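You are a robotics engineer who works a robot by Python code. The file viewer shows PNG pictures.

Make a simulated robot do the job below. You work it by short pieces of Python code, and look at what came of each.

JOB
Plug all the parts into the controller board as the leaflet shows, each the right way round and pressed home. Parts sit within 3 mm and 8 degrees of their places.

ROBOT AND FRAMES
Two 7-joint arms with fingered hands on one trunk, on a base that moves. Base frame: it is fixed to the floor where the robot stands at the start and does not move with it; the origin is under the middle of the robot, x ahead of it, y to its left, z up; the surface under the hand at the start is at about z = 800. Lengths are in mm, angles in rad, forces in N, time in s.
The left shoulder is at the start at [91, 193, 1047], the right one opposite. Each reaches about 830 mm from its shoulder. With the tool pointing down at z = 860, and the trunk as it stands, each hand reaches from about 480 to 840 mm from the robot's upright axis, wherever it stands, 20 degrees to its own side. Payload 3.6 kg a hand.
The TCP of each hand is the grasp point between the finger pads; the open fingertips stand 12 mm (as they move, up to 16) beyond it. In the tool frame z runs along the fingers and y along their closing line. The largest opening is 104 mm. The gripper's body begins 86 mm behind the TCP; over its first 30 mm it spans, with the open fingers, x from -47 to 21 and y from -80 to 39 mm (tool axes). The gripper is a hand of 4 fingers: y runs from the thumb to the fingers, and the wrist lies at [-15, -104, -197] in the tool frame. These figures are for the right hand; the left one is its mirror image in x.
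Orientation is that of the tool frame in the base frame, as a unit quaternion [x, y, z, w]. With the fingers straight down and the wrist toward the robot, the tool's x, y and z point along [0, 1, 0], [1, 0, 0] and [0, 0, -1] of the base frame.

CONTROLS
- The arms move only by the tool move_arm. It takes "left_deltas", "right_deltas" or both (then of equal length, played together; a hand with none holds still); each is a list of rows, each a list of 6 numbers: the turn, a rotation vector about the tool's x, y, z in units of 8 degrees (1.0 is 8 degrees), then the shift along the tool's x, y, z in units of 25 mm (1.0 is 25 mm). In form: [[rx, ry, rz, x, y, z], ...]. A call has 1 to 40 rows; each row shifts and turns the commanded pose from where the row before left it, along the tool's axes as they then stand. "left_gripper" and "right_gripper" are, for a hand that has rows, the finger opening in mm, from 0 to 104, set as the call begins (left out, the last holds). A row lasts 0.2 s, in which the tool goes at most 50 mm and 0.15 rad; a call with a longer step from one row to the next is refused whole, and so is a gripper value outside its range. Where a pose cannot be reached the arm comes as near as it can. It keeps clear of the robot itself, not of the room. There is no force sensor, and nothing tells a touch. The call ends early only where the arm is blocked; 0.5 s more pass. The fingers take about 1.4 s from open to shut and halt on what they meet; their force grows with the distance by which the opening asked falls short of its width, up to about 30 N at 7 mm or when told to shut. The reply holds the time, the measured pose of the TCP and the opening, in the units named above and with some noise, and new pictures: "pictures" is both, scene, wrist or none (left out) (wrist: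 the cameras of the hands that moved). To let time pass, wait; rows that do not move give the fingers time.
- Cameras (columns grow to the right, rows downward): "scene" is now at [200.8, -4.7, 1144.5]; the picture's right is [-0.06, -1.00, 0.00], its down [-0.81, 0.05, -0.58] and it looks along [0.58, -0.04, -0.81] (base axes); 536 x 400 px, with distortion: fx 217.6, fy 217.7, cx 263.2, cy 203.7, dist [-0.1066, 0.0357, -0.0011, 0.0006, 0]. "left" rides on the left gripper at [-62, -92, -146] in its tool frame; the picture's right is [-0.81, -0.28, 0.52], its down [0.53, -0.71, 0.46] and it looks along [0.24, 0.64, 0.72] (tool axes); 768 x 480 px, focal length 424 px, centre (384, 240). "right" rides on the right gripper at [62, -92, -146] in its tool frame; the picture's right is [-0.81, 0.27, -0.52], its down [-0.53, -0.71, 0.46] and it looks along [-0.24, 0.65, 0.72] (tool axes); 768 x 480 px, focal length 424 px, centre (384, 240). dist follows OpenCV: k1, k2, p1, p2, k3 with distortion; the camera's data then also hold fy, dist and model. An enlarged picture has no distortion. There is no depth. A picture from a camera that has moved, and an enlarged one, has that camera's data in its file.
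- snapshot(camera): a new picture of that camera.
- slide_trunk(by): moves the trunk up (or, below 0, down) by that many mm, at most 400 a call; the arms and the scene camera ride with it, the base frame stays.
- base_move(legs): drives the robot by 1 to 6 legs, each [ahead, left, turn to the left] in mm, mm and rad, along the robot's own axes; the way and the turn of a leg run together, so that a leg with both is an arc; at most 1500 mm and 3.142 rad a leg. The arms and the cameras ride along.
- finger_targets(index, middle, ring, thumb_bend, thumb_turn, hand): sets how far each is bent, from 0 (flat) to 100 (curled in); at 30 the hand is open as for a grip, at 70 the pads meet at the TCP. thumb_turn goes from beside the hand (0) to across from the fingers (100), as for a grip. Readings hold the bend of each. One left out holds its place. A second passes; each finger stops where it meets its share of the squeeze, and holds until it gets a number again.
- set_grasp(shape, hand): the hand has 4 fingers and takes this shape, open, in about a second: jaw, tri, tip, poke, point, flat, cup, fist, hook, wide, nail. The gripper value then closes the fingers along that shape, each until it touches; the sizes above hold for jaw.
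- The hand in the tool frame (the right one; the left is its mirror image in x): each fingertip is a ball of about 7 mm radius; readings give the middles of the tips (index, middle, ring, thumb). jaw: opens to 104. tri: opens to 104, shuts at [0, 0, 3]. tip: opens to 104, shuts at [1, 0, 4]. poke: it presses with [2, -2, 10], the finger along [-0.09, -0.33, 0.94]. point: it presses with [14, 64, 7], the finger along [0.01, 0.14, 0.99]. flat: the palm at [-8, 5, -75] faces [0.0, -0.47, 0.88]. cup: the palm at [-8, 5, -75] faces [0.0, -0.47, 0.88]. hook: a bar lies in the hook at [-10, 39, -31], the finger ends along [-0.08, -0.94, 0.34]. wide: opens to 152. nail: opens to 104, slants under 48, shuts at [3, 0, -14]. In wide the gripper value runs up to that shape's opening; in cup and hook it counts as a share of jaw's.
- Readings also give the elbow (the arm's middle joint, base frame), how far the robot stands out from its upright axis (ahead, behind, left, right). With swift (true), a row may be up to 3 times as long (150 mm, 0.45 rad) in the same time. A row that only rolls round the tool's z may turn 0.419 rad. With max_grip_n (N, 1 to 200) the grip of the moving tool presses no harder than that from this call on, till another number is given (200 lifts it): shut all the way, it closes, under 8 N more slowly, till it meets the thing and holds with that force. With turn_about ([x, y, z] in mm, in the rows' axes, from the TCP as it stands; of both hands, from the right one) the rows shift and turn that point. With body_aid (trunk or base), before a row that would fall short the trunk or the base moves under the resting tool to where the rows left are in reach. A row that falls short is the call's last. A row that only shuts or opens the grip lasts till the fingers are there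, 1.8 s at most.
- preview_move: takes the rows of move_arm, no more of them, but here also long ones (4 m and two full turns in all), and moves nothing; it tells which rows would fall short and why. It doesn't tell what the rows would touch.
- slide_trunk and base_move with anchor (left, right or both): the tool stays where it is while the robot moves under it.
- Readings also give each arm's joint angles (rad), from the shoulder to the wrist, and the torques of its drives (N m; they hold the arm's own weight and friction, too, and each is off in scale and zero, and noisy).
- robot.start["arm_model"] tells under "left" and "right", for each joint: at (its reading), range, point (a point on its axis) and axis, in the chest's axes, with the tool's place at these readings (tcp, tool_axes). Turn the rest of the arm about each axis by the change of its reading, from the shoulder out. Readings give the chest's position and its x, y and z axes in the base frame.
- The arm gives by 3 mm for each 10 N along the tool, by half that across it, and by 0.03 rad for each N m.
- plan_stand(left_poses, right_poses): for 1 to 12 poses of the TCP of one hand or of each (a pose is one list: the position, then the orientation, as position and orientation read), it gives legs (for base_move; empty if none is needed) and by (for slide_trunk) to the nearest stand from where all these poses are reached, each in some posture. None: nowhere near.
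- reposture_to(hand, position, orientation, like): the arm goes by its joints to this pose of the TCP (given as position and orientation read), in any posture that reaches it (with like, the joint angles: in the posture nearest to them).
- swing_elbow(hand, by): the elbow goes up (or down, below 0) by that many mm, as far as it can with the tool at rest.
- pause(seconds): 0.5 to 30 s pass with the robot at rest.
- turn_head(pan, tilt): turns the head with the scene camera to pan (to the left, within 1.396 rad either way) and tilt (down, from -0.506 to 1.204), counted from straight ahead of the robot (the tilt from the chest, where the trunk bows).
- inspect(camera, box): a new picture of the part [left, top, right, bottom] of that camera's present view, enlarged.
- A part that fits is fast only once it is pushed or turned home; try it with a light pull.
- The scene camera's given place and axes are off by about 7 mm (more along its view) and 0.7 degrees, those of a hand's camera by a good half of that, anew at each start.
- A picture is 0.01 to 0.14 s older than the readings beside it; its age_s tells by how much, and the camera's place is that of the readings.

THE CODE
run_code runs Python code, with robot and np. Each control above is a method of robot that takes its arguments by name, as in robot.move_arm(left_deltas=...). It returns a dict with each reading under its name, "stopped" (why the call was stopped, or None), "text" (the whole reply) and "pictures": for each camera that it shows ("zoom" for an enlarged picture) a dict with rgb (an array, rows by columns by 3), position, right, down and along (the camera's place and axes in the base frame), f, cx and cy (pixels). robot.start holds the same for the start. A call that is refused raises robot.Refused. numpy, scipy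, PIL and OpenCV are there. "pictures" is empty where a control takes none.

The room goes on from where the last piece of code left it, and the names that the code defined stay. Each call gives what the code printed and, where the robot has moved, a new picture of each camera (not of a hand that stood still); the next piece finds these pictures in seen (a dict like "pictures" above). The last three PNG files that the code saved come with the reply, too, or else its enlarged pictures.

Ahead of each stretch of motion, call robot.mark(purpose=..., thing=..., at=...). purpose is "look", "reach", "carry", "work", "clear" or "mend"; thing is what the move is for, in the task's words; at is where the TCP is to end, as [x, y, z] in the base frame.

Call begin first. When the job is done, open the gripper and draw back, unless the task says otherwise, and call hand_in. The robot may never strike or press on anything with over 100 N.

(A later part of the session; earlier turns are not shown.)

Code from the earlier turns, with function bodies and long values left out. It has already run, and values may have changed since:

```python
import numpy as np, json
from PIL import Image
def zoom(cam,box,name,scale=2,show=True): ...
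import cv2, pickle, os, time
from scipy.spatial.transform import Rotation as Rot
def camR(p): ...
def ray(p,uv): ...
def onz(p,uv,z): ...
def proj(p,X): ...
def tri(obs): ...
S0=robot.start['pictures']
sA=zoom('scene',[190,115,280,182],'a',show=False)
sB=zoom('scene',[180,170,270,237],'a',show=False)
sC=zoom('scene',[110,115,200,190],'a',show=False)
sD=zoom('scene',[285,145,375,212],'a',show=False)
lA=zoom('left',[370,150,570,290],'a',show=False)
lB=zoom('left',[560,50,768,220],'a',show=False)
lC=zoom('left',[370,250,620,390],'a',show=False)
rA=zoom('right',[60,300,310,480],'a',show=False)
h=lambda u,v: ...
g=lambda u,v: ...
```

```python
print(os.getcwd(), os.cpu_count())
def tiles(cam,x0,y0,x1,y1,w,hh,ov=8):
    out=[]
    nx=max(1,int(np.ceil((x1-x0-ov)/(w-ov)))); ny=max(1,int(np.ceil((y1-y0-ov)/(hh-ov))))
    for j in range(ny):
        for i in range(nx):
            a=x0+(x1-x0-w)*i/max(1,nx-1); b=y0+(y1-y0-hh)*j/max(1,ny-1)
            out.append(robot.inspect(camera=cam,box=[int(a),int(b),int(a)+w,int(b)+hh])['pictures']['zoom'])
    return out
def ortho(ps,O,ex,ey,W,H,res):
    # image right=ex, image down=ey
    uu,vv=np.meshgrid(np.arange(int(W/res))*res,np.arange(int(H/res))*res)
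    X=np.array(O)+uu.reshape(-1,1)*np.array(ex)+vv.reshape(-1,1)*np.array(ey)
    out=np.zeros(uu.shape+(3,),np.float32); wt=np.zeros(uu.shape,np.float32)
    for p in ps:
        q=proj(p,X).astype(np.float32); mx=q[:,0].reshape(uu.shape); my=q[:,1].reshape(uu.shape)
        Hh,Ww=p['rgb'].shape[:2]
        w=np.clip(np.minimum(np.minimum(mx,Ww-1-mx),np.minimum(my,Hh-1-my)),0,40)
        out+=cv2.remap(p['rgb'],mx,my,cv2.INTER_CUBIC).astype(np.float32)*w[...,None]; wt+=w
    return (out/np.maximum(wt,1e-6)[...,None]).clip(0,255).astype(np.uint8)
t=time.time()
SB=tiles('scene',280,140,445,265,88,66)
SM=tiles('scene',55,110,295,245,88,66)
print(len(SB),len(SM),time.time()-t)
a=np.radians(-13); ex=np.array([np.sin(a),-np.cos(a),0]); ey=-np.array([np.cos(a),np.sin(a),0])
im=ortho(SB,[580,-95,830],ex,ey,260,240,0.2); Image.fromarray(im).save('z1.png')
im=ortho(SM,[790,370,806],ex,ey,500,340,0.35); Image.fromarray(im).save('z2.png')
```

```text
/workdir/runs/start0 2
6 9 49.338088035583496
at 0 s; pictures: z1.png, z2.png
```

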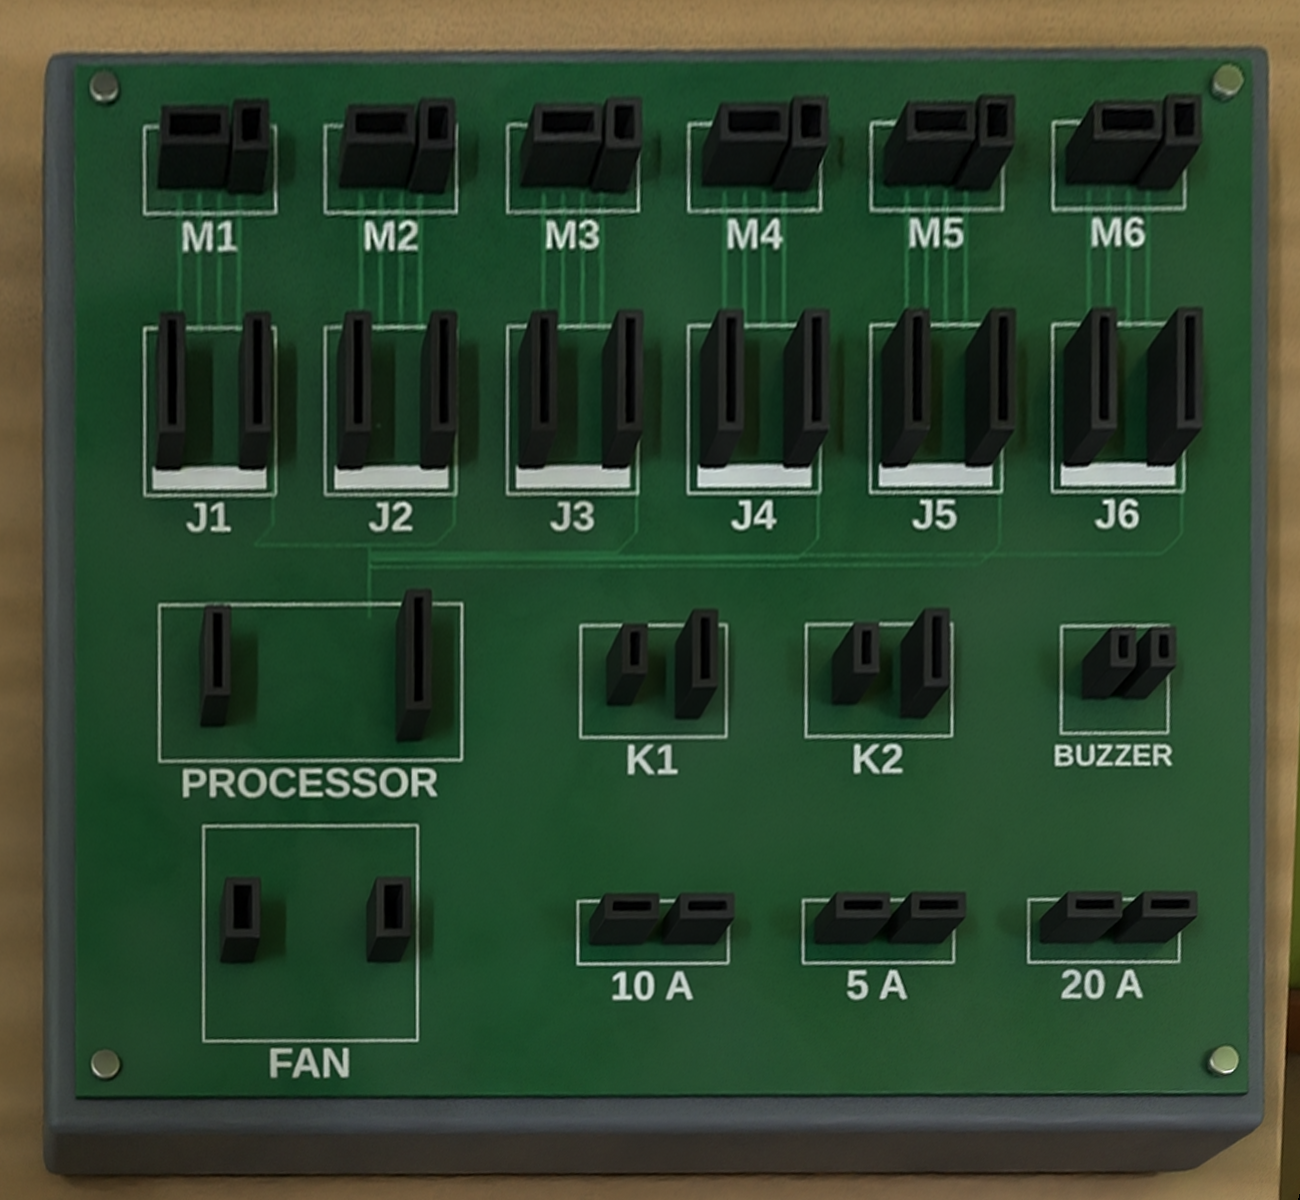

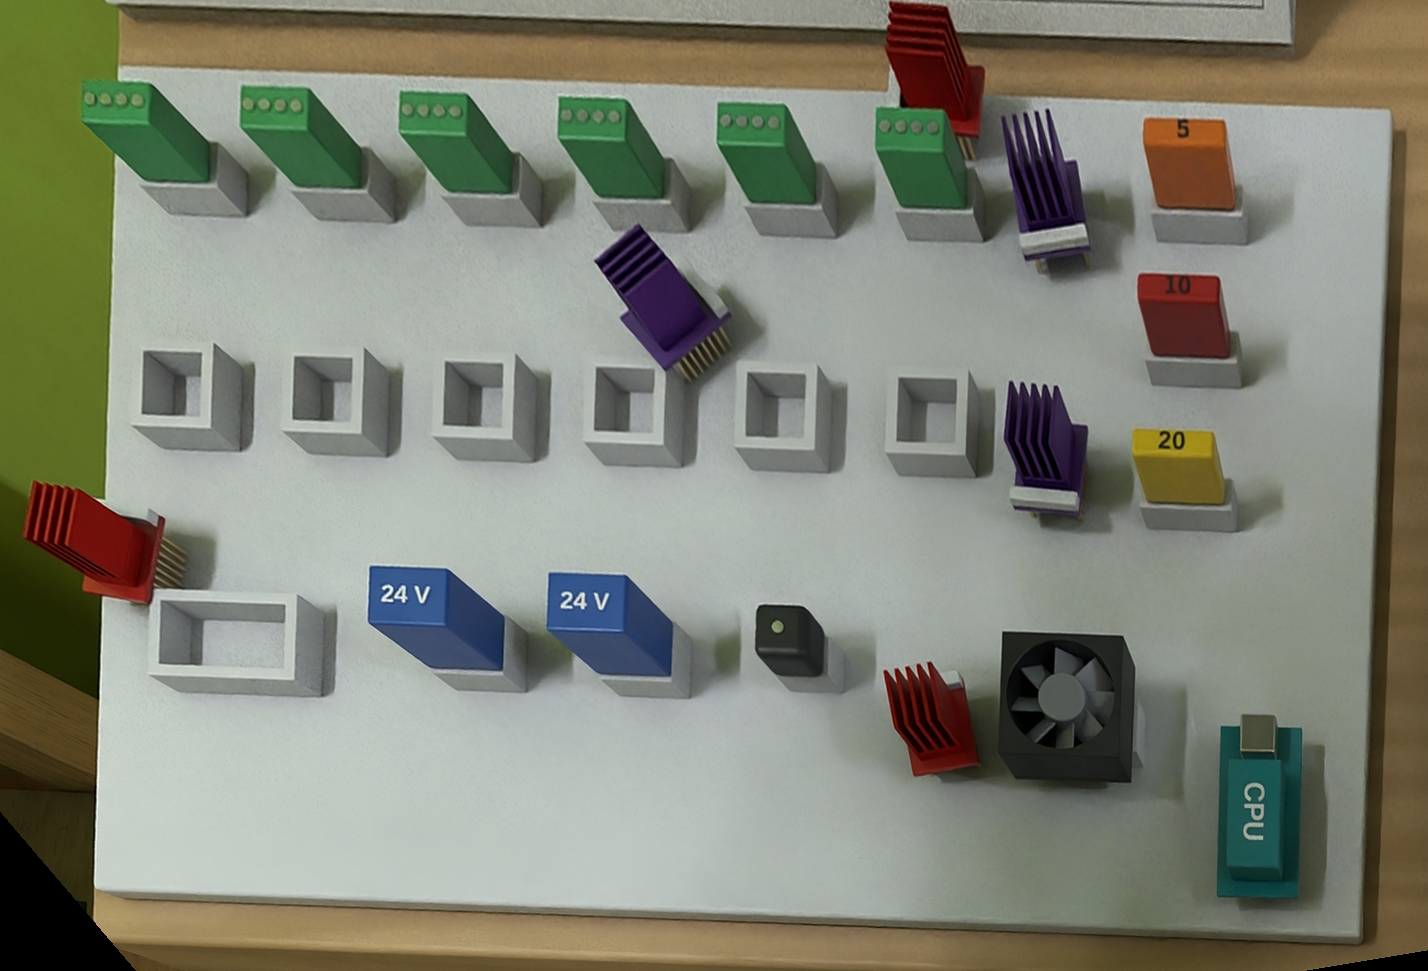

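```python
from scipy.optimize import least_squares
AM=robot.start['arm_model']
def rod(a,t):
    K=np.array([[0,-a[2],a[1]],[a[2],0,-a[0]],[-a[1],a[0],0]]); return np.eye(3)+np.sin(t)*K+(1-np.cos(t))*K@K
class Arm:
    def __init__(s,side):
        m=AM[side]; s.at=np.array(m['at']); s.rng=np.array(m['range']); s.P=np.array(m['point']); s.A=np.array(m['axis']); s.A/=np.linalg.norm(s.A,axis=1)[:,None]
        s.tcp=np.array(m['tcp']); R=np.array(m['tool_axes']).T; U,_,Vt=np.linalg.svd(R); s.R0=U@Vt
    def fk(s,q,jac=False):
        R=np.eye(3);t=np.zeros(3);ps=[];ax=[]
        for i in range(7):
            ps.append(R@s.P[i]+t); ax.append(R@s.A[i])
            Ri=rod(s.A[i],q[i]-s.at[i]); t=t+R@(s.P[i]-Ri@s.P[i]); R=R@Ri
        p=R@s.tcp+t; Rt=R@s.R0
        if jac:
            ps=np.array(ps);ax=np.array(ax); J=np.vstack([np.cross(ax,p-ps).T,ax.T]); return p,Rt,J,ps
        return p,Rt
    def ik(s,p,R,q0,it=60,m=0.05):
        q=np.array(q0,float); lo=s.rng[:,0]+m; hi=s.rng[:,1]-m; W=np.array([1,1,1,300,300,300.])
        for k in range(it):
            pp,RR,J,ps=s.fk(q,True); e=np.r_[p-pp,Rot.from_matrix(R@RR.T).as_rotvec()]*W
            if np.linalg.norm(e)<0.3: break
            Jw=J*W[:,None]; free=np.ones(7,bool)
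            for _ in range(3):
                Jf=Jw*free; dq=Jf.T@np.linalg.solve(Jf@Jf.T+200*np.eye(6),e)
                bad=((q<=lo+1e-6)&(dq<0))|((q>=hi-1e-6)&(dq>0))
                if not bad.any(): break
                free&=~bad
            n=np.abs(dq).max()
            if n>0.3: dq*=0.3/n
            q=np.clip(q+dq,lo,hi)
        return q,np.linalg.norm(e),ps
AR=Arm('right');AL=Arm('left')
def Rdown(yaw):
    c,s_=np.cos(np.radians(yaw)),np.sin(np.radians(yaw))
    return np.array([[-s_,c,0],[c,s_,0],[0,0,-1.]]).T
Cp=np.array(robot.start['chest position']); CR=np.array(robot.start['chest axes']).T
def yawrange(arm,p,Cp,CR,q0,y0=0):
    pc=CR.T@(np.array(p)-Cp)
    q,e,_=arm.ik(pc,CR.T@Rdown(y0),q0,200)
    if e>1: return None
    out=[]
    for sg in (-1,1):
        qq=q.copy();y=y0
        while abs(y)<270:
            q2,e,_=arm.ik(pc,CR.T@Rdown(y+sg*10),qq)
            if e>1: break
            qq=q2;y+=sg*10
        out.append(y)
    return out,q
pts=dict(T1=[704,316,835],T6=[631,65,835],Ra=[560,375,830],Rb=[650,45,830],Rc=[450,100,830],CPU=[405,-5,825],M1=[535,-125,860],M6=[495,-302,860],J3=[470,-188,860],J6=[447,-292,860],Fan=[380,-110,855],F20=[345,-265,855])
for off in ([0,0,0],[-100,60,0],[-100,150,0],[0,150,0],[-60,150,60]):
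    print('stand',off)
    for n,p in pts.items():
        print('  ',n,yawrange(AR,p,Cp+off,CR,AR.at,10),' L',(yawrange(AL,p,Cp+off,CR,AL.at,-10) or [None])[0])
```

```text
stand [0, 0, 0]
   T1 None  L [-50, 90]
   T6 ([-60, 50], array([ 1.93,  0.17, -1.25,  1.42, -2.41,  1.43, -2.17]))  L [-110, 100]
   Ra None  L [-120, 170]
   Rb ([-60, 40], array([ 1.92,  0.19, -1.23,  1.36, -2.4 ,  1.38, -2.24]))  L [-100, 90]
   Rc ([-270, 70], array([ 1.92,  0.16, -1.4 ,  2.03, -2.43,  1.8 , -1.65]))  L [-240, 70]
   CPU ([-270, 70], array([ 1.81,  0.48, -1.33,  2.43, -2.43,  1.88, -1.64]))  L [-260, 60]
   M1 ([-270, 40], array([ 1.76,  0.81, -1.02,  2.12, -2.25,  1.55, -2.2 ]))  L [-140, 60]
   M6 ([-270, 20], array([ 1.51,  1.41, -0.79,  2.16, -1.94,  1.15, -2.56]))  L None
   J3 ([-270, 40], array([ 1.62,  1.12, -0.89,  2.37, -2.15,  1.48, -2.2 ]))  L [-150, 30]
   J6 ([-270, 20], array([ 1.46,  1.57, -0.8 ,  2.34, -1.94,  1.08, -2.45]))  L None
   Fan None  L [-260, 60]
   F20 None  L None
stand [-100, 60, 0]
   T1 None  L None
   T6 ([-30, 30], array([ 1.98,  0.1 , -1.16,  0.91, -2.32,  1.19, -2.55]))  L [-50, 40]
   Ra None  L [-70, 110]
   Rb ([-30, 20], array([ 2.  ,  0.09, -1.14,  0.78, -2.3 ,  1.13, -2.65]))  L [-40, 20]
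   Rc ([-110, 60], array([ 1.87,  0.33, -1.27,  1.84, -2.43,  1.6 , -1.98]))  L [-200, 120]
   CPU ([-270, 50], array([ 1.74,  0.67, -1.15,  2.19, -2.4 ,  1.61, -2.02]))  L [-200, 100]
   M1 ([-120, 30], array([ 1.8 ,  0.77, -0.98,  1.68, -2.19,  1.36, -2.55]))  L [-70, 0]
   M6 ([-150, 10], array([ 1.65,  1.17, -0.82,  1.64, -1.89,  1.19, -2.93]))  L None
   J3 ([-270, 20], array([ 1.67,  1.06, -0.88,  1.94, -2.08,  1.33, -2.55]))  L [-80, -10]
   J6 ([-270, 10], array([ 1.56,  1.32, -0.8 ,  1.87, -1.87,  1.14, -2.81]))  L None
   Fan ([-270, 40], array([ 1.65,  1.04, -0.93,  2.34, -2.2 ,  1.51, -2.18]))  L [-150, 40]
   F20 ([-270, 20], array([ 1.43,  1.68, -0.84,  2.29, -1.87,  0.94, -2.56]))  L None
stand [-100, 150, 0]
   T1 None  L None
   T6 ([-50, 20], array([ 1.93,  0.33, -1.1 ,  1.08, -2.28,  1.21, -2.64]))  L [-40, 0]
   Ra None  L [-90, 110]
   Rb ([-50, 20], array([ 1.95,  0.3 , -1.08,  0.94, -2.25,  1.15, -2.75]))  L None
   Rc ([-270, 50], array([ 1.79,  0.59, -1.16,  1.99, -2.39,  1.56, -2.1 ]))  L [-150, 100]
   CPU ([-270, 40], array([ 1.62,  0.96, -1.  ,  2.24, -2.3 ,  1.46, -2.19]))  L [-150, 50]
   M1 ([-130, 20], array([ 1.75,  0.93, -0.9 ,  1.61, -2.06,  1.28, -2.76]))  L None
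   M6 None  L None
   J3 ([-160, 10], array([ 1.61,  1.22, -0.82,  1.8 , -1.92,  1.19, -2.81]))  L None
   J6 None  L None
   Fan ([-270, 30], array([ 1.51,  1.34, -0.81,  2.28, -2.04,  1.24, -2.41]))  L [-120, -10]
   F20 None  L None
stand [0, 150, 0]
   T1 None  L [-70, 80]
   T6 ([-110, 40], array([ 1.82,  0.56, -1.1 ,  1.67, -2.33,  1.4 , -2.35]))  L [-100, 50]
   Ra ([0, 60], array([ 2.  , -0.26, -1.4 ,  1.17, -2.43,  1.47, -1.93]))  L [-190, 140]
   Rb ([-100, 30], array([ 1.82,  0.57, -1.08,  1.59, -2.31,  1.35, -2.43]))  L [-80, 40]
   Rc ([-270, 60], array([ 1.75,  0.65, -1.2 ,  2.37, -2.4 ,  1.75, -1.85]))  L [-240, 90]
   CPU None  L [-200, 40]
   M1 ([-270, 20], array([ 1.6 ,  1.21, -0.83,  2.05, -2.02,  1.27, -2.56]))  L None
   M6 None  L None
   J3 ([-270, 20], array([ 1.46,  1.6 , -0.81,  2.18, -1.83,  0.99, -2.65]))  L None
   J6 None  L None
   Fan None  L None
   F20 None  L None
stand [-60, 150, 60]
   T1 None  L [-30, 40]
   T6 ([-70, 30], array([ 1.79,  0.43, -1.13,  1.32, -2.37,  1.18, -2.5 ]))  L [-60, 30]
   Ra None  L [-110, 130]
   Rb ([-70, 20], array([ 1.79,  0.42, -1.11,  1.21, -2.34,  1.13, -2.59]))  L [-40, 10]
   Rc ([-270, 60], array([ 1.64,  0.63, -1.23,  2.11, -2.54,  1.52, -2.  ]))  L [-220, 100]
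   CPU ([-270, 50], array([ 1.45,  1.02, -1.07,  2.35, -2.49,  1.37, -2.1 ]))  L [-160, 50]
   M1 ([-160, 20], array([ 1.58,  1.04, -0.92,  1.78, -2.13,  1.15, -2.66]))  L None
   M6 None  L None
   J3 ([-270, 20], array([ 1.43,  1.36, -0.87,  1.95, -1.98,  0.98, -2.7 ]))  L None
   J6 None  L None
   Fan ([-270, 30], array([ 1.33,  1.47, -0.9 ,  2.4 , -2.24,  1.04, -2.26]))  L [-130, -10]
   F20 ([-270, 100], array([ 1.43,  1.9 , -1.19,  2.15, -1.71,  0.52, -2.92]))  L None
at 0 s; pictures: none, as the robot has not moved
```

```python
for i in range(3):
    t=time.time(); r=robot.snapshot(camera='right'); p=r['pictures']['right']
    print(time.time()-t,[k for k in r.keys()],p['position'],np.round(p['along'],4).tolist())
print(r['text'])
sF=zoom('scene',[70,140,130,185],'z1',1.5)
lD=zoom('left',[690,230,768,330],'z2',1)
rB=zoom('right',[0,120,130,290],'z3',1.5)
print('Pb fin',tri([(sA,h(620,204)),(lB,g(801,172))]), tri([(sA,h(547,204)),(lB,g(730,211))]))
print('Pb pcb',tri([(sA,h(527,354)),(lB,g(790,340))]), tri([(sA,h(638,355)),(lB,g(901,277))]))
print('Pc fin',tri([(sA,h(450,490)),(lB,g(958,484))]), tri([(sA,h(527,503)),(lB,g(1056,456))]))
print('Pa pcb',tri([(sC,h(768,328)),(lA,g(931,289))]), tri([(sC,h(799,381)),(lA,g(1035,327))]), tri([(sC,h(920,341)),(lA,g(1121,210))]))
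print('Rb fin',tri([(sA,h(421,81)),(lB,g(485,186))]), tri([(sA,h(503,91)),(lB,g(571,156))]))
```

```text
4.826645612716675 ['stopped', 'text', 'taken', 'pictures'] [ 415.4 -147.7 1252.3] [0.6456, -0.2439, -0.7236]
4.70357084274292 ['stopped', 'text', 'taken', 'pictures'] [ 415.4 -147.7 1252.3] [0.6456, -0.2439, -0.7236]
4.860109329223633 ['stopped', 'text', 'taken', 'pictures'] [ 415.4 -147.7 1252.3] [0.6456, -0.2439, -0.7236]
taken
Pb fin (array([623.75,  20.18, 836.22]), [2.876194542457302, 2.8761945424573025]) (array([625.18,  34.71, 835.94]), [2.7906491751240967, 2.7906491751238147])
Pb pcb (array([600.23,  40.22, 819.21]), [2.918108333050672, 2.918108333050858]) (array([598.41,  17.87, 819.83]), [2.4379942283794973, 2.4379942283795035])
Pc fin (array([542.28,  51.13, 836.45]), [2.939166819825696, 2.939166819825701]) (array([537.16,  37.24, 837.05]), [3.09787642333956, 3.097876423339561])
Pa pcb (array([613.11, 177.86, 817.56]), [3.3037271512326116, 3.303727151232586]) (array([593.07, 167.26, 818.21]), [3.407049370064583, 3.407049370064563]) (array([605.85, 141.89, 817.69]), [3.4685174545280635, 3.4685174545279507])
Rb fin (array([669.86,  61.5 , 835.38]), [2.392590832038039, 2.392590832038342]) (array([663.46,  44.48, 835.83]), [3.1107119829824295, 3.110711982982351])
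at 0 s; pictures: z1.png, z2.png, z3.png
```

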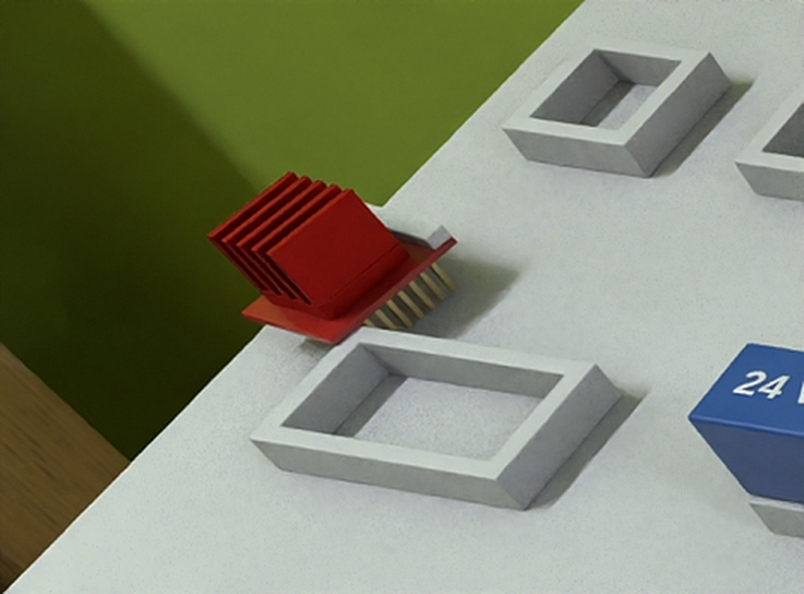

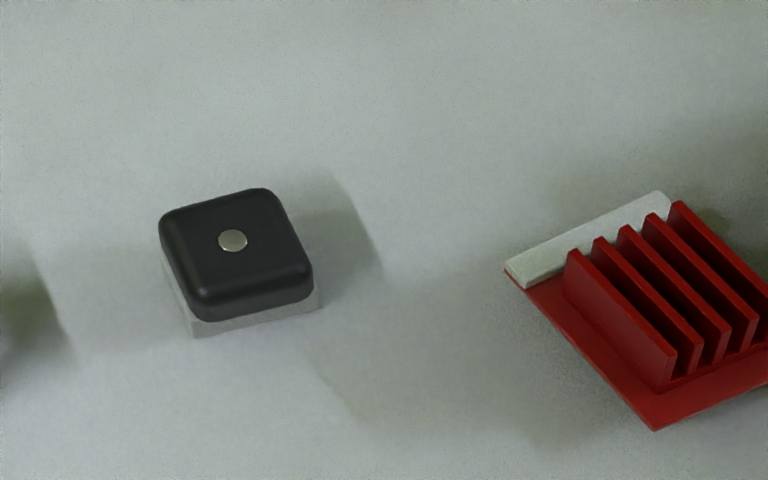

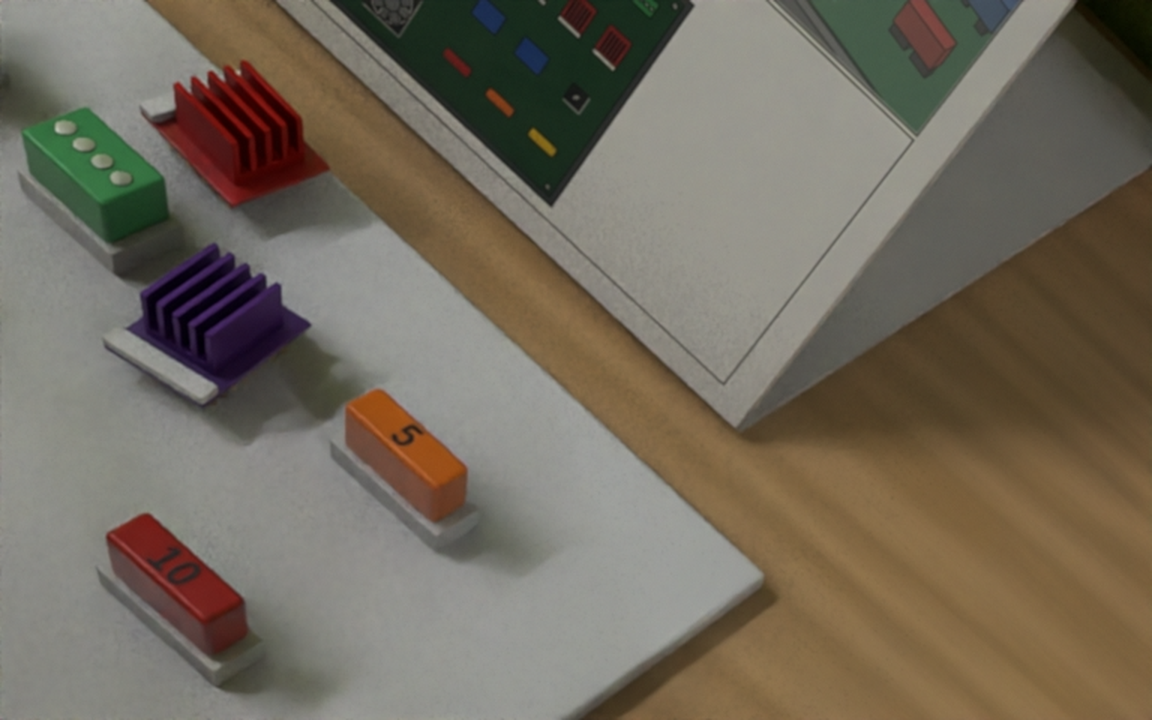

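```python
z1s=zoom('scene',[120,0,300,130],'a',show=False)
corr={
 'T1s1':[('s',sC,h(233,71)),('l',lA,g(161,345))],'T1s4':[('s',sC,h(288,77)),('l',lA,g(219,321))],
 'T2s1':[('s',sC,h(420,95)),('l',lA,g(360,264))],'T2s4':[('s',sC,h(477,101)),('l',lA,g(424,238))],
 'T3s1':[('s',sC,h(611,120)),('l',lA,g(579,174))],'T3s4':[('s',sC,h(670,127)),('l',lA,g(647,146))],
 'T4s1':[('s',sC,h(807,147)),('l',lA,g(817,77))],'T4s4':[('s',sC,h(868,152)),('l',lA,g(892,46))],
 'T5s1':[('s',sA,h(123,162)),('l',lB,g(303,399))],'T5s4':[('s',sA,h(194,172)),('l',lB,g(372,371))],
 'T6s1':[('s',sA,h(363,194)),('l',lB,g(541,302)),('r',rB,g(65,128))],'T6s4':[('s',sA,h(435,202)),('l',lB,g(617,270)),('r',rB,g(121,178))],
 'buz':[('s',sC,h(809,684)),('l',lD,(233,240))],
 'rel':[('s',sC,h(191,598)),('l',lC,g(588,399))],
 'n1':[('s',sC,h(156,391)),('l',lC,g(240,203))],'n6':[('s',sA,h(343,599)),('l',lB,g(836,628))],
 'ncpu':[('s',sF,g(527,508)),('l',lC,g(418,521))],
 'bs':[('s',sD,h(201,86)),('r',rA,g(444,79))],'J3':[('s',sD,h(650,322)),('r',rA,g(561,488))],'J1':[('s',sD,h(220,413)),('r',rA,g(139,401))],
 'PR':[('s',sD,h(230,517)),('r',rA,g(42,511))],'M4':[('s',sD,h(845,186)),('r',rA,g(819,435))],
 'Pb1':[('s',sA,h(620,204)),('l',lB,g(801,172)),('r',rB,g(279,285))],'Pb2':[('s',sA,h(547,204)),('l',lB,g(730,211)),('r',rB,g(216,245))],
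 'Pb3':[('s',sA,h(527,354)),('l',lB,g(790,340)),('r',rB,g(104,344))],'Pb4':[('s',sA,h(638,355)),('l',lB,g(901,277)),('r',rB,g(207,405))],
 'Rb1':[('s',sA,h(503,91)),('l',lB,g(571,156)),('r',rB,g(301,113))],'Rb2':[('s',sA,h(537,151)),('r',rB,g(328,168))],'Rb3':[('s',sA,h(502,215)),('r',rB,g(234,203))],
 'Ra1':[('s',sF,g(242,314)),('l',lC,g(89,466))],'Ra2':[('s',sF,g(333,343)),('l',lC,g(177,458))],'Ra3':[('s',sF,g(457,240)),('l',lC,g(184,330))],
 'Rc1':[('s',sB,h(146,380)),('l',lD,(655,431))],
 'leaf':[('s',sA,h(983,138)),('r',rB,g(724,382))],
}
def adj(p,e):
    q=dict(p); R=camR(p); R2=R@Rot.from_rotvec(e[3:]).as_matrix()
    q['position']=np.array(p['position'])+R@e[:3]; q['right'],q['down'],q['along']=R2.T; return q
names=list(corr); X0=np.array([tri([(p,uv) for c,p,uv in corr[n]])[0] for n in names])
ci={'s':0,'l':1,'r':2}
def res(x):
    E=x[:18].reshape(3,6); X=x[18:].reshape(-1,3); r=[]
    for n,P in zip(names,X):
        for c,p,uv in corr[n]: r+=list((proj(adj(p,E[ci[c]]),P)[0]-uv)/1.0)
    r+=list(E[0,:3]/4.5)+list(E[0,3:]/0.007)+list(E[1:,:3].ravel()/2.5)+list(E[1:,3:].ravel()/0.004)
    for grp in ([n for n in names if n[0]=='T'],['n1','n6','ncpu'],['J3','J1','PR','M4']):
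        z=np.array([X[names.index(n),2] for n in grp]); r+=list((z-z.mean())/0.1)
    return np.array(r)
sol=least_squares(res,np.r_[np.zeros(18),X0.ravel()],loss='soft_l1',x_scale='jac')
E0=sol.x[:18].reshape(3,6); print(E0[:,:3],np.degrees(E0[:,3:]),np.sqrt(np.mean(sol.fun**2)))
XW=dict(zip(names,sol.x[18:].reshape(-1,3)))
for n in names: print(n,XW[n])
Image.fromarray(np.zeros((8,8,3),np.uint8)).save('z1.png')
```

```text
[[ 0.61 -0.75 -6.81]
 [ 0.31 -0.1   1.55]
 [-0.21  0.18 -0.25]] [[-0.53 -0.38 -0.13]
 [ 0.15 -0.03 -0.24]
 [-0.08 -0.06  0.21]] 0.39358243531711234
T1s1 [697.01 322.48 836.21]
T1s4 [693.24 307.73 836.22]
T2s1 [683.88 273.19 836.21]
T2s4 [679.97 258.25 836.22]
T3s1 [670.69 223.49 836.22]
T3s4 [666.92 208.77 836.21]
T4s1 [657.38 174.05 836.22]
T4s4 [653.77 159.2  836.21]
T5s1 [644.62 124.51 836.21]
T5s4 [640.55 109.64 836.21]
T6s1 [631.12  74.82 836.21]
T6s4 [627.41  59.96 836.22]
buz [486.65 146.15 833.11]
rel [510.89 270.02 839.43]
n1 [606.58 324.82 812.09]
n6 [540.83  76.74 812.11]
ncpu [517.56 316.29 812.09]
bs [ 553.85 -108.65  831.48]
J3 [ 489.85 -177.43  830.65]
J1 [473.34 -99.04 830.65]
PR [451.1  -97.24 830.64]
M4 [ 521.28 -221.87  830.64]
Pb1 [623.11  22.47 837.06]
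Pb2 [624.17  37.04 837.05]
Pb3 [599.33  42.6  820.44]
Pb4 [598.27  19.84 820.51]
Rb1 [662.15  47.11 837.52]
Rb2 [662.88  41.46 822.24]
Rb3 [643.44  48.74 820.85]
Ra1 [561.1  378.45 821.3 ]
Ra2 [551.82 357.83 821.75]
Ra3 [578.87 345.98 821.41]
Rc1 [438.45 117.9  820.95]
leaf [670.35 -55.22 816.22]
at 0 s; pictures: z1.png
```

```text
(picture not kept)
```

```python
from PIL import ImageDraw
SMa=[adj(p,E0[0]) for p in SM]; SBa=[adj(p,E0[0]) for p in SB]
def gridview(ps,x0,x1,y0,y1,z,res,name,step=20):
    im=Image.fromarray(ortho(ps,[x1,y1,z],[0,-1,0],[-1,0,0],y1-y0,x1-x0,res)); d=ImageDraw.Draw(im)
    for x in range(int(np.ceil(x0/step)*step),int(x1)+1,step):
        for y in range(int(np.ceil(y0/step)*step),int(y1)+1,step):
            u,v=(y1-y)/res,(x1-x)/res; d.line([u-3,v,u+3,v],fill=(255,0,255)); d.line([u,v-3,u,v+3],fill=(255,0,255))
        d.text((2,(x1-x)/res),str(x),fill=(255,255,0))
    for y in range(int(np.ceil(y0/step)*step),int(y1)+1,step): d.text(((y1-y)/res,2),str(y),fill=(255,255,0))
    im.save(name+'.png')
gridview(SMa,360,720,-80,400,837,1/3,'z1')
gridview(SBa,300,580,-350,-50,830.6,0.25,'z2')
# leaflet plane
lL=zoom('left',[260,0,500,200],'z3',1.2)
```

```text
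at 0 s; pictures: z1.png, z2.png, z3.png
```

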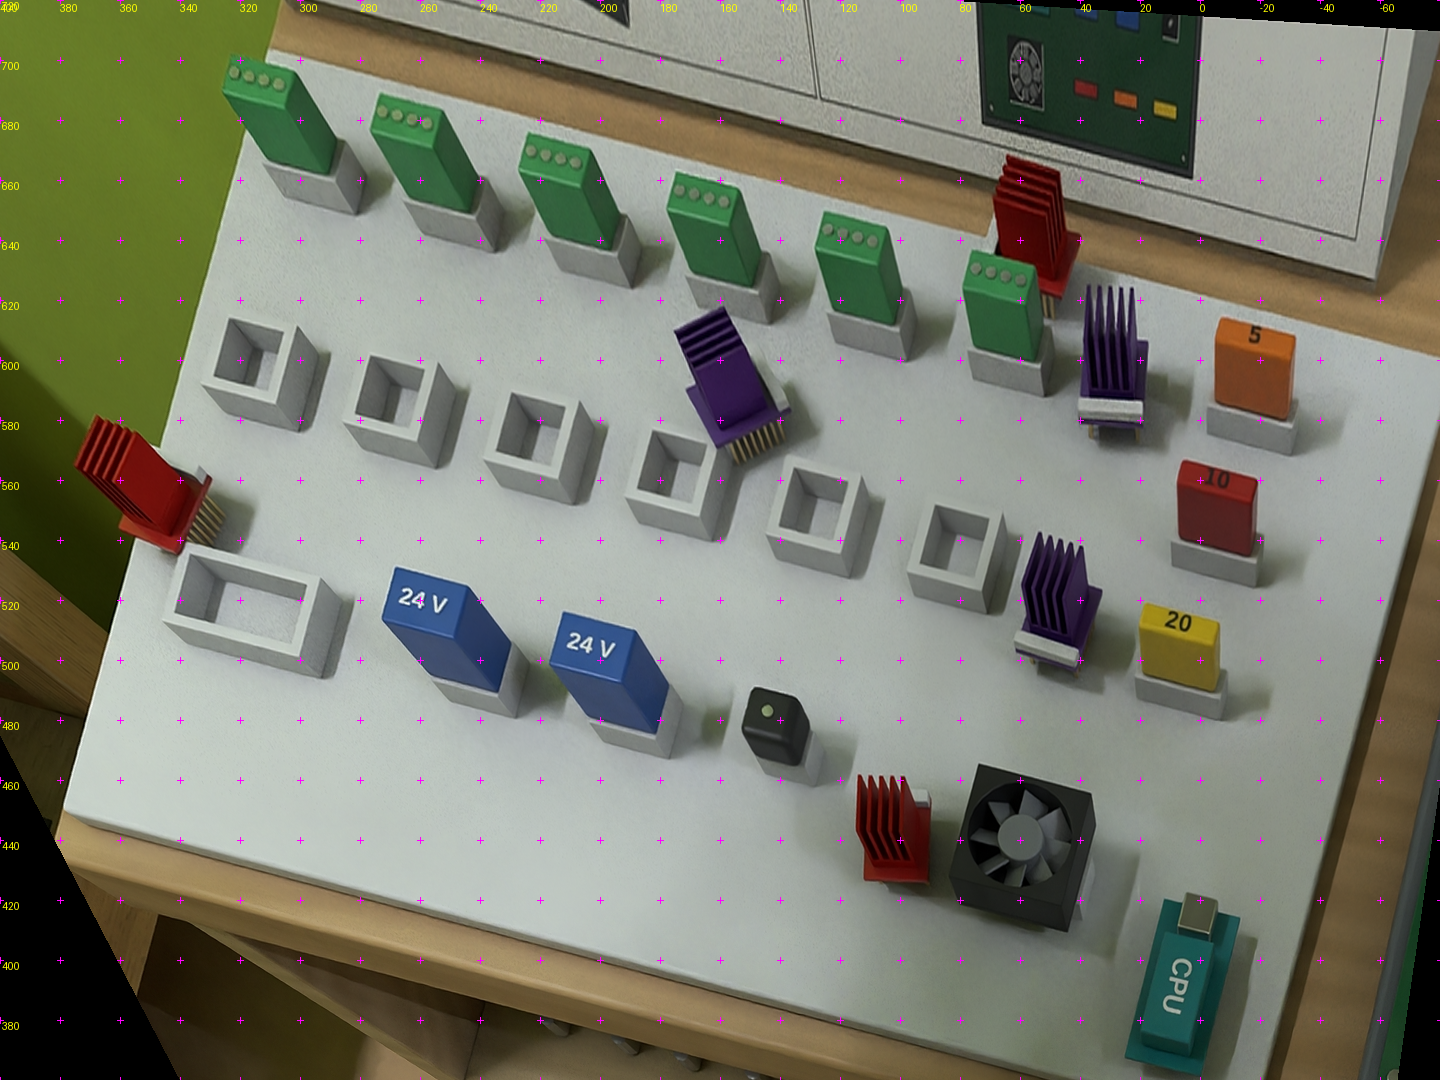

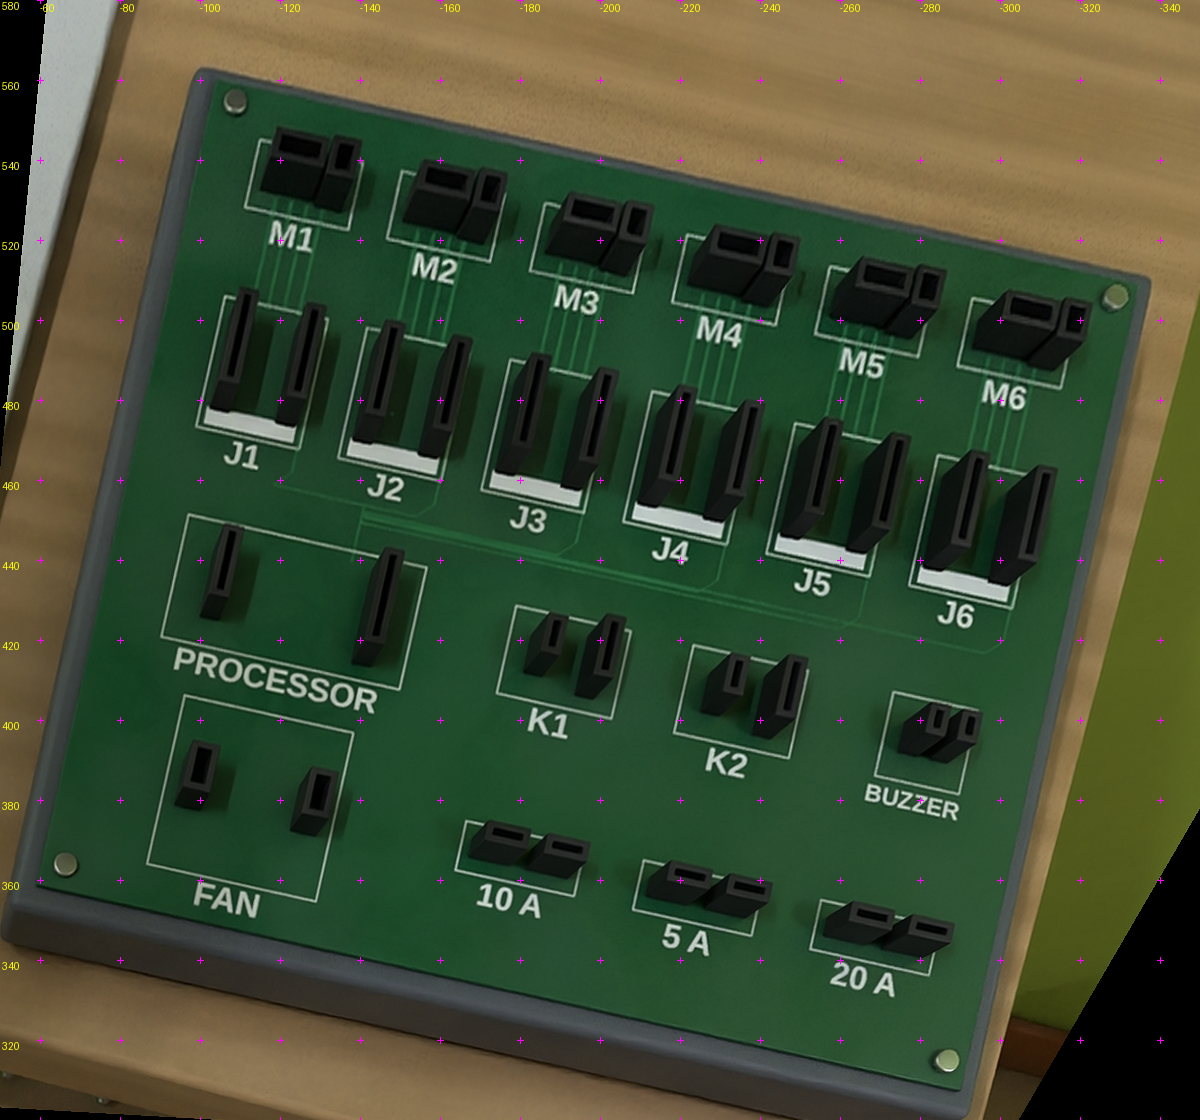

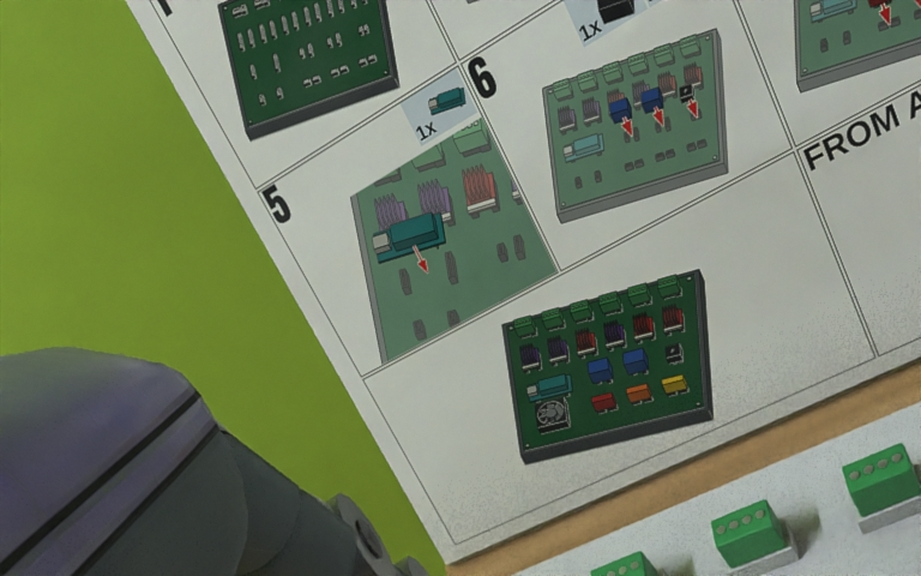

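```python
s1=adj(zoom('scene',[120,0,210,66],'a',show=False),E0[0]); lLa=adj(lL,E0[1])
print(tri([(s1,h(132,475)),(lLa,(258/1.2,190/1.2))]), tri([(s1,h(523,499)),(lLa,(459/1.2,60/1.2))]))
BY=-12.6
PART=dict(T1=(695,315,-14.9),T2=(682,266,-14.9),T3=(669,216,-14.9),T4=(655.6,166.6,-14.9),T5=(642.6,117,-14.9),T6=(629,67.4,-14.9),
 Pa=(609.6,165,118),Pb=(614,30.5,-3),Pc=(532,46,-19),Ra=(570,362,156),Rb=(660,58,-110),Rc=(452.5,106,179),CPU=(405,6,-104),
 K1=(519,256,-14.9),K2=(504,201,-14.9),BZ=(486.6,146,-14.9),F5=(609,-18,-14.9),F10=(561,-5,-14.9),F20=(513,8,-14.9),FAN=(443,60,-14.9))
PLACE={f'M{i+1}':(535.5-7.9*i,-126-35.6*i) for i in range(6)}
PLACE.update({f'J{i+1}':(487-7.9*i,-115.5-35.6*i) for i in range(6)})
PLACE.update(CPU=(429.5,-123.5),K1=(414.5,-191),K2=(404.5,-235),BZ=(394.5,-282),FAN=(380.5,-112.5),F10=(365.5,-180.5),F5=(355.5,-224.5),F20=(345.5,-268.5))
# geometric reach: shoulder-wrist distance
Lu=np.linalg.norm(AR.P[3]-AR.P[1]); Lf=np.linalg.norm(AR.P[5]-AR.P[3]); print(Lu,Lf)
for e in (0.035,0.3,0.6,2.3,2.4,2.51):
    q=AR.at.copy(); q[3]=e; _,_,_,ps=AR.fk(q,True); print(e,np.linalg.norm(ps[5]-ps[1]))
_,_,_,ps=AR.fk(AR.at,True); print('wrist in tool',AR.R0.T@(ps[5]-AR.tcp))
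def sw(side,xy,z,yaw,stand=(0,0,0,0)):
    sg=1 if side=='left' else -1
    Rb=Rot.from_euler('z',stand[2],degrees=True).as_matrix()
    sh=np.array([stand[0],stand[1],stand[3]])+Rb@np.array([91,193*sg,1047.])
    w=np.array([xy[0],xy[1],z])+Rdown(yaw)@np.array([15*sg,-104,-197.])
    return np.linalg.norm(w-sh)
for n,(x,y,f) in PART.items():
    print(n,[(s[0],[int(sw(s,(x,y),830,f+k)) for k in (0,90,180,270)]) for s in ('right','left')])
for n,xy in PLACE.items():
    print(n,[(s[0],[int(sw(s,xy,850,BY+k)) for k in (0,90,180,270)]) for s in ('right','left')])
```

```text
(array([855.57, 305.41, 964.11]), [0.25466686073476175, 0.2546668607349977]) (array([830.36, 209.94, 965.16]), [0.26675028966782777, 0.2667502896678744])
313.35926665729863 289.53827035471494
0.035 600.9940113799165
0.3 602.0537978442059
0.6 590.5430225281535
2.3 299.15585605342
2.4 272.71443273769296
2.51 242.87415327702755
wrist in tool [ -15.   -104.36 -197.3 ]
T1 [('r', [721, 716, 864, 868]), ('l', [533, 563, 705, 681])]
T2 [('r', [677, 679, 826, 825]), ('l', [507, 550, 688, 654])]
T3 [('r', [634, 642, 789, 782]), ('l', [486, 542, 675, 631])]
T4 [('r', [592, 608, 754, 740]), ('l', [468, 538, 664, 610])]
T5 [('r', [551, 577, 720, 700]), ('l', [456, 539, 659, 593])]
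T6 [('r', [512, 548, 688, 660]), ('l', [449, 544, 656, 580])]
Pa [('r', [642, 735, 636, 525]), ('l', [568, 617, 488, 424])]
Pb [('r', [470, 546, 669, 609]), ('l', [443, 568, 652, 547])]
Pc [('r', [425, 443, 587, 574]), ('l', [361, 461, 569, 492])]
Ra [('r', [783, 829, 695, 639]), ('l', [579, 594, 450, 430])]
Rb [('r', [688, 540, 567, 710]), ('l', [620, 484, 567, 687])]
Rc [('r', [561, 533, 385, 422]), ('l', [477, 379, 267, 394])]
CPU [('r', [444, 296, 318, 459]), ('l', [365, 262, 395, 470])]
K1 [('r', [563, 540, 688, 707]), ('l', [347, 388, 525, 496])]
K2 [('r', [510, 494, 643, 655]), ('l', [320, 382, 511, 466])]
BZ [('r', [456, 449, 597, 602]), ('l', [299, 382, 500, 440])]
F5 [('r', [454, 511, 643, 599]), ('l', [454, 567, 664, 571])]
F10 [('r', [417, 465, 600, 564]), ('l', [405, 520, 615, 521])]
F20 [('r', [383, 421, 559, 531]), ('l', [356, 474, 566, 472])]
FAN [('r', [363, 371, 516, 510]), ('l', [272, 386, 481, 395])]
M1 [('r', [347, 438, 552, 484]), ('l', [446, 582, 649, 529])]
M2 [('r', [334, 434, 541, 465]), ('l', [463, 603, 663, 538])]
M3 [('r', [323, 434, 533, 448]), ('l', [483, 625, 678, 549])]
M4 [('r', [317, 437, 527, 433]), ('l', [504, 649, 695, 563])]
M5 [('r', [315, 443, 524, 421]), ('l', [528, 673, 714, 578])]
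M6 [('r', [317, 451, 523, 413]), ('l', [552, 699, 733, 595])]
J1 [('r', [303, 388, 505, 443]), ('l', [402, 542, 603, 481])]
J2 [('r', [287, 385, 494, 422]), ('l', [422, 564, 618, 491])]
J3 [('r', [275, 384, 484, 403]), ('l', [443, 588, 634, 503])]
J4 [('r', [268, 388, 478, 387]), ('l', [466, 613, 652, 518])]
J5 [('r', [265, 394, 474, 374]), ('l', [491, 639, 672, 534])]
J6 [('r', [268, 404, 473, 364]), ('l', [518, 666, 693, 553])]
CPU [('r', [246, 332, 447, 387]), ('l', [368, 512, 562, 434])]
K1 [('r', [218, 331, 428, 348]), ('l', [413, 560, 596, 460])]
K2 [('r', [211, 338, 421, 327]), ('l', [446, 594, 621, 481])]
BZ [('r', [214, 353, 419, 311]), ('l', [483, 632, 651, 508])]
FAN [('r', [204, 282, 400, 350]), ('l', [329, 476, 517, 387])]
F10 [('r', [170, 281, 379, 305]), ('l', [379, 527, 554, 415])]
F5 [('r', [161, 290, 371, 282]), ('l', [414, 563, 581, 439])]
F20 [('r', [164, 305, 368, 264]), ('l', [452, 600, 610, 465])]
at 0 s; pictures: 052_zoom.png
```

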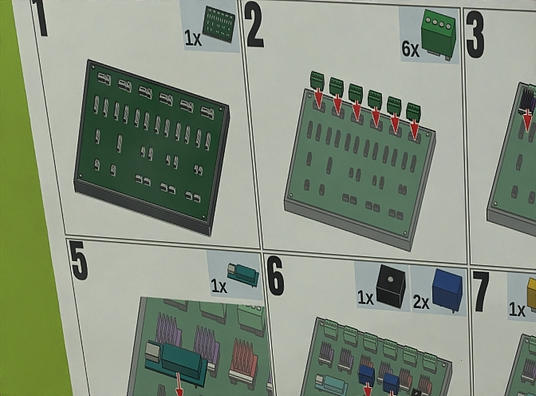

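```python
def quat(R): return Rot.from_matrix(R).as_quat()
def P7(xy,z,yaw): return [float(xy[0]),float(xy[1]),float(z)]+quat(Rdown(yaw)).tolist()
A=[P7(PART[n][:2],828,PART[n][2]) for n in ('T1','T6','Pa','Pb','Pc','Ra','Rb','Rc')]+[P7(PLACE[n],848,BY) for n in ('M1','M6','J1','J6')]
B=[P7(PART[n][:2],826,PART[n][2]) for n in ('CPU','K1','K2','BZ','F5','F20','FAN')]+[P7(PLACE[n],846,BY) for n in ('CPU','BZ','FAN','F10','F20')]
T=[P7(PART[n][:2],828,PART[n][2]) for n in ('T1','T6')]+[P7(PLACE[n],848,BY) for n in ('M1','M6','J1','J6')]
for nm,S in (('A',A),('B',B),('T',T)):
    for side in ('left','right'):
        t=time.time(); r=robot.plan_stand(**{side+'_poses':S}); print(nm,side,r['text'],round(time.time()-t,1))
```

```text
A left legs: [[0.0, 0.0, -0.524]]
by: -100.0 0.5
A right legs: [[75.0, 225.0, 0.0], [0.0, 0.0, 0.262]]
by: -200.0 0.3
B left legs: [[0.0, -75.0, 0.0]]
by: 0.0 0.3
B right legs: [[-75.0, 150.0, 0.0]]
by: -100.0 0.4
T left legs: [[0.0, 0.0, -0.524]]
by: 0.0 0.4
T right legs: [[75.0, 300.0, 0.0]]
by: 0.0 0.4
at 0 s; pictures: scene
```

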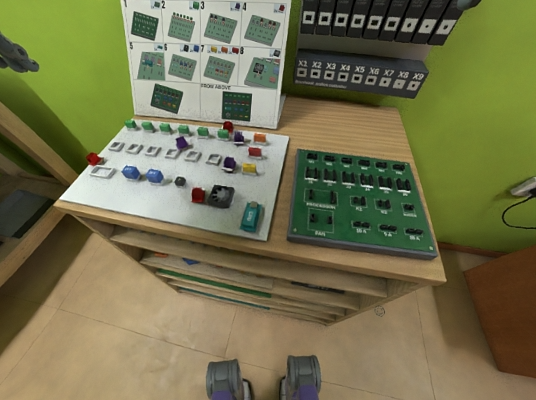

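```python
PA=[(n,PART[n][:2],828,PART[n][2]) for n in ('T1','T6','Pa','Pb','Pc','Ra','Rb','Rc')]+[(n,PLACE[n],848,BY) for n in ('M1','M6','J1','J6')]
PB=[(n,PART[n][:2],826,PART[n][2]) for n in ('CPU','K1','K2','BZ','F5','F20','FAN')]+[(n+'p',PLACE[n],846,BY) for n in ('CPU','BZ','FAN','F10','F20')]
def ev(PP,st):
    Rb=Rot.from_euler('z',st[2],degrees=True).as_matrix(); out=[]
    for n,xy,z,yaw in PP:
        w=np.array([xy[0],xy[1],z])+Rdown(yaw)@np.array([15,-104,-197.])
        wl=Rb.T@(w-[st[0],st[1],st[3]]); d=wl-[91,193,1047]
        out.append((n,np.linalg.norm(d),np.degrees(np.arctan2(d[1],d[0])),np.hypot(wl[0]-130,wl[1])))
    return out
def score(PP,st):
    o=ev(PP,st)
    return min(min((600-d)/20,(d-250)/30,(az+62)/8,(hd-150)/30) for n,d,az,hd in o)
import itertools
for nm,PP in (('A',PA),('B',PB),('AB',PA+PB)):
    L=sorted([(score(PP,st),st) for st in itertools.product(range(-150,101,25),range(-150,151,25),range(-50,1,5),[0])],reverse=True)
    print(nm,[(round(s,2),st) for s,st in L[:8]])
    print([(n,int(d),int(a),int(hd)) for n,d,a,hd in ev(PP,L[0][1])])
```

```text
A [(np.float64(2.03), (-25, 125, -35, 0)), (np.float64(2.0), (0, 100, -25, 0)), (np.float64(1.91), (-25, 150, -40, 0)), (np.float64(1.89), (0, 50, -20, 0)), (np.float64(1.89), (-25, 75, -30, 0)), (np.float64(1.88), (-50, 125, -45, 0)), (np.float64(1.84), (0, 125, -30, 0)), (np.float64(1.81), (-50, 150, -45, 0))]
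[('T1', 456, 50, 600), ('T6', 392, 16, 454), ('Pa', 512, 16, 563), ('Pb', 394, 7, 429), ('Pc', 310, 8, 359), ('Ra', 504, 43, 631), ('Rb', 555, 26, 636), ('Rc', 421, 15, 476), ('M1', 422, -14, 382), ('M6', 551, -29, 447), ('J1', 384, -18, 333), ('J6', 522, -33, 407)]
B [(np.float64(3.17), (-150, -25, -20, 0)), (np.float64(3.13), (-150, 50, -25, 0)), (np.float64(3.1), (-150, 0, -20, 0)), (np.float64(3.1), (-150, 75, -25, 0)), (np.float64(3.03), (-150, 100, -30, 0)), (np.float64(3.0), (-150, -50, -15, 0)), (np.float64(2.95), (-150, 25, -25, 0)), (np.float64(2.9), (-150, 25, -20, 0))]
[('CPU', 444, 17, 503), ('K1', 455, 42, 580), ('K2', 423, 36, 535), ('BZ', 394, 29, 490), ('F5', 521, 8, 548), ('F20', 422, 9, 459), ('FAN', 346, 16, 411), ('CPUp', 391, -12, 359), ('BZp', 473, -31, 368), ('FANp', 344, -15, 310), ('F10p', 377, -25, 304), ('F20p', 432, -35, 319)]
AB [(np.float64(0.43), (-50, 150, -35, 0)), (np.float64(0.43), (-25, 125, -25, 0)), (np.float64(0.4), (-25, 100, -20, 0)), (np.float64(0.37), (-50, 125, -30, 0)), (np.float64(0.18), (0, 125, -20, 0)), (np.float64(0.18), (-75, 125, -40, 0)), (np.float64(0.17), (-25, 150, -30, 0)), (np.float64(0.12), (-25, 75, -20, 0))]
[('T1', 474, 47, 610), ('T6', 424, 14, 477), ('Pa', 544, 14, 588), ('Pb', 428, 6, 455), ('Pc', 344, 6, 382), ('Ra', 526, 40, 645), ('Rb', 584, 24, 657), ('Rc', 453, 13, 499), ('M1', 458, -13, 414), ('M6', 584, -28, 483), ('J1', 419, -17, 366), ('J6', 555, -32, 442), ('CPU', 345, 8, 389), ('K1', 291, 43, 427), ('K2', 273, 32, 388), ('BZ', 264, 19, 351), ('F5', 443, 3, 458), ('F20', 349, -1, 360), ('FAN', 262, -1, 291), ('CPUp', 394, -25, 318), ('BZp', 525, -37, 399), ('FANp', 362, -31, 271), ('F10p', 420, -36, 303), ('F20p', 499, -42, 361)]
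at 0 s; pictures: none, as the robot has not moved
```

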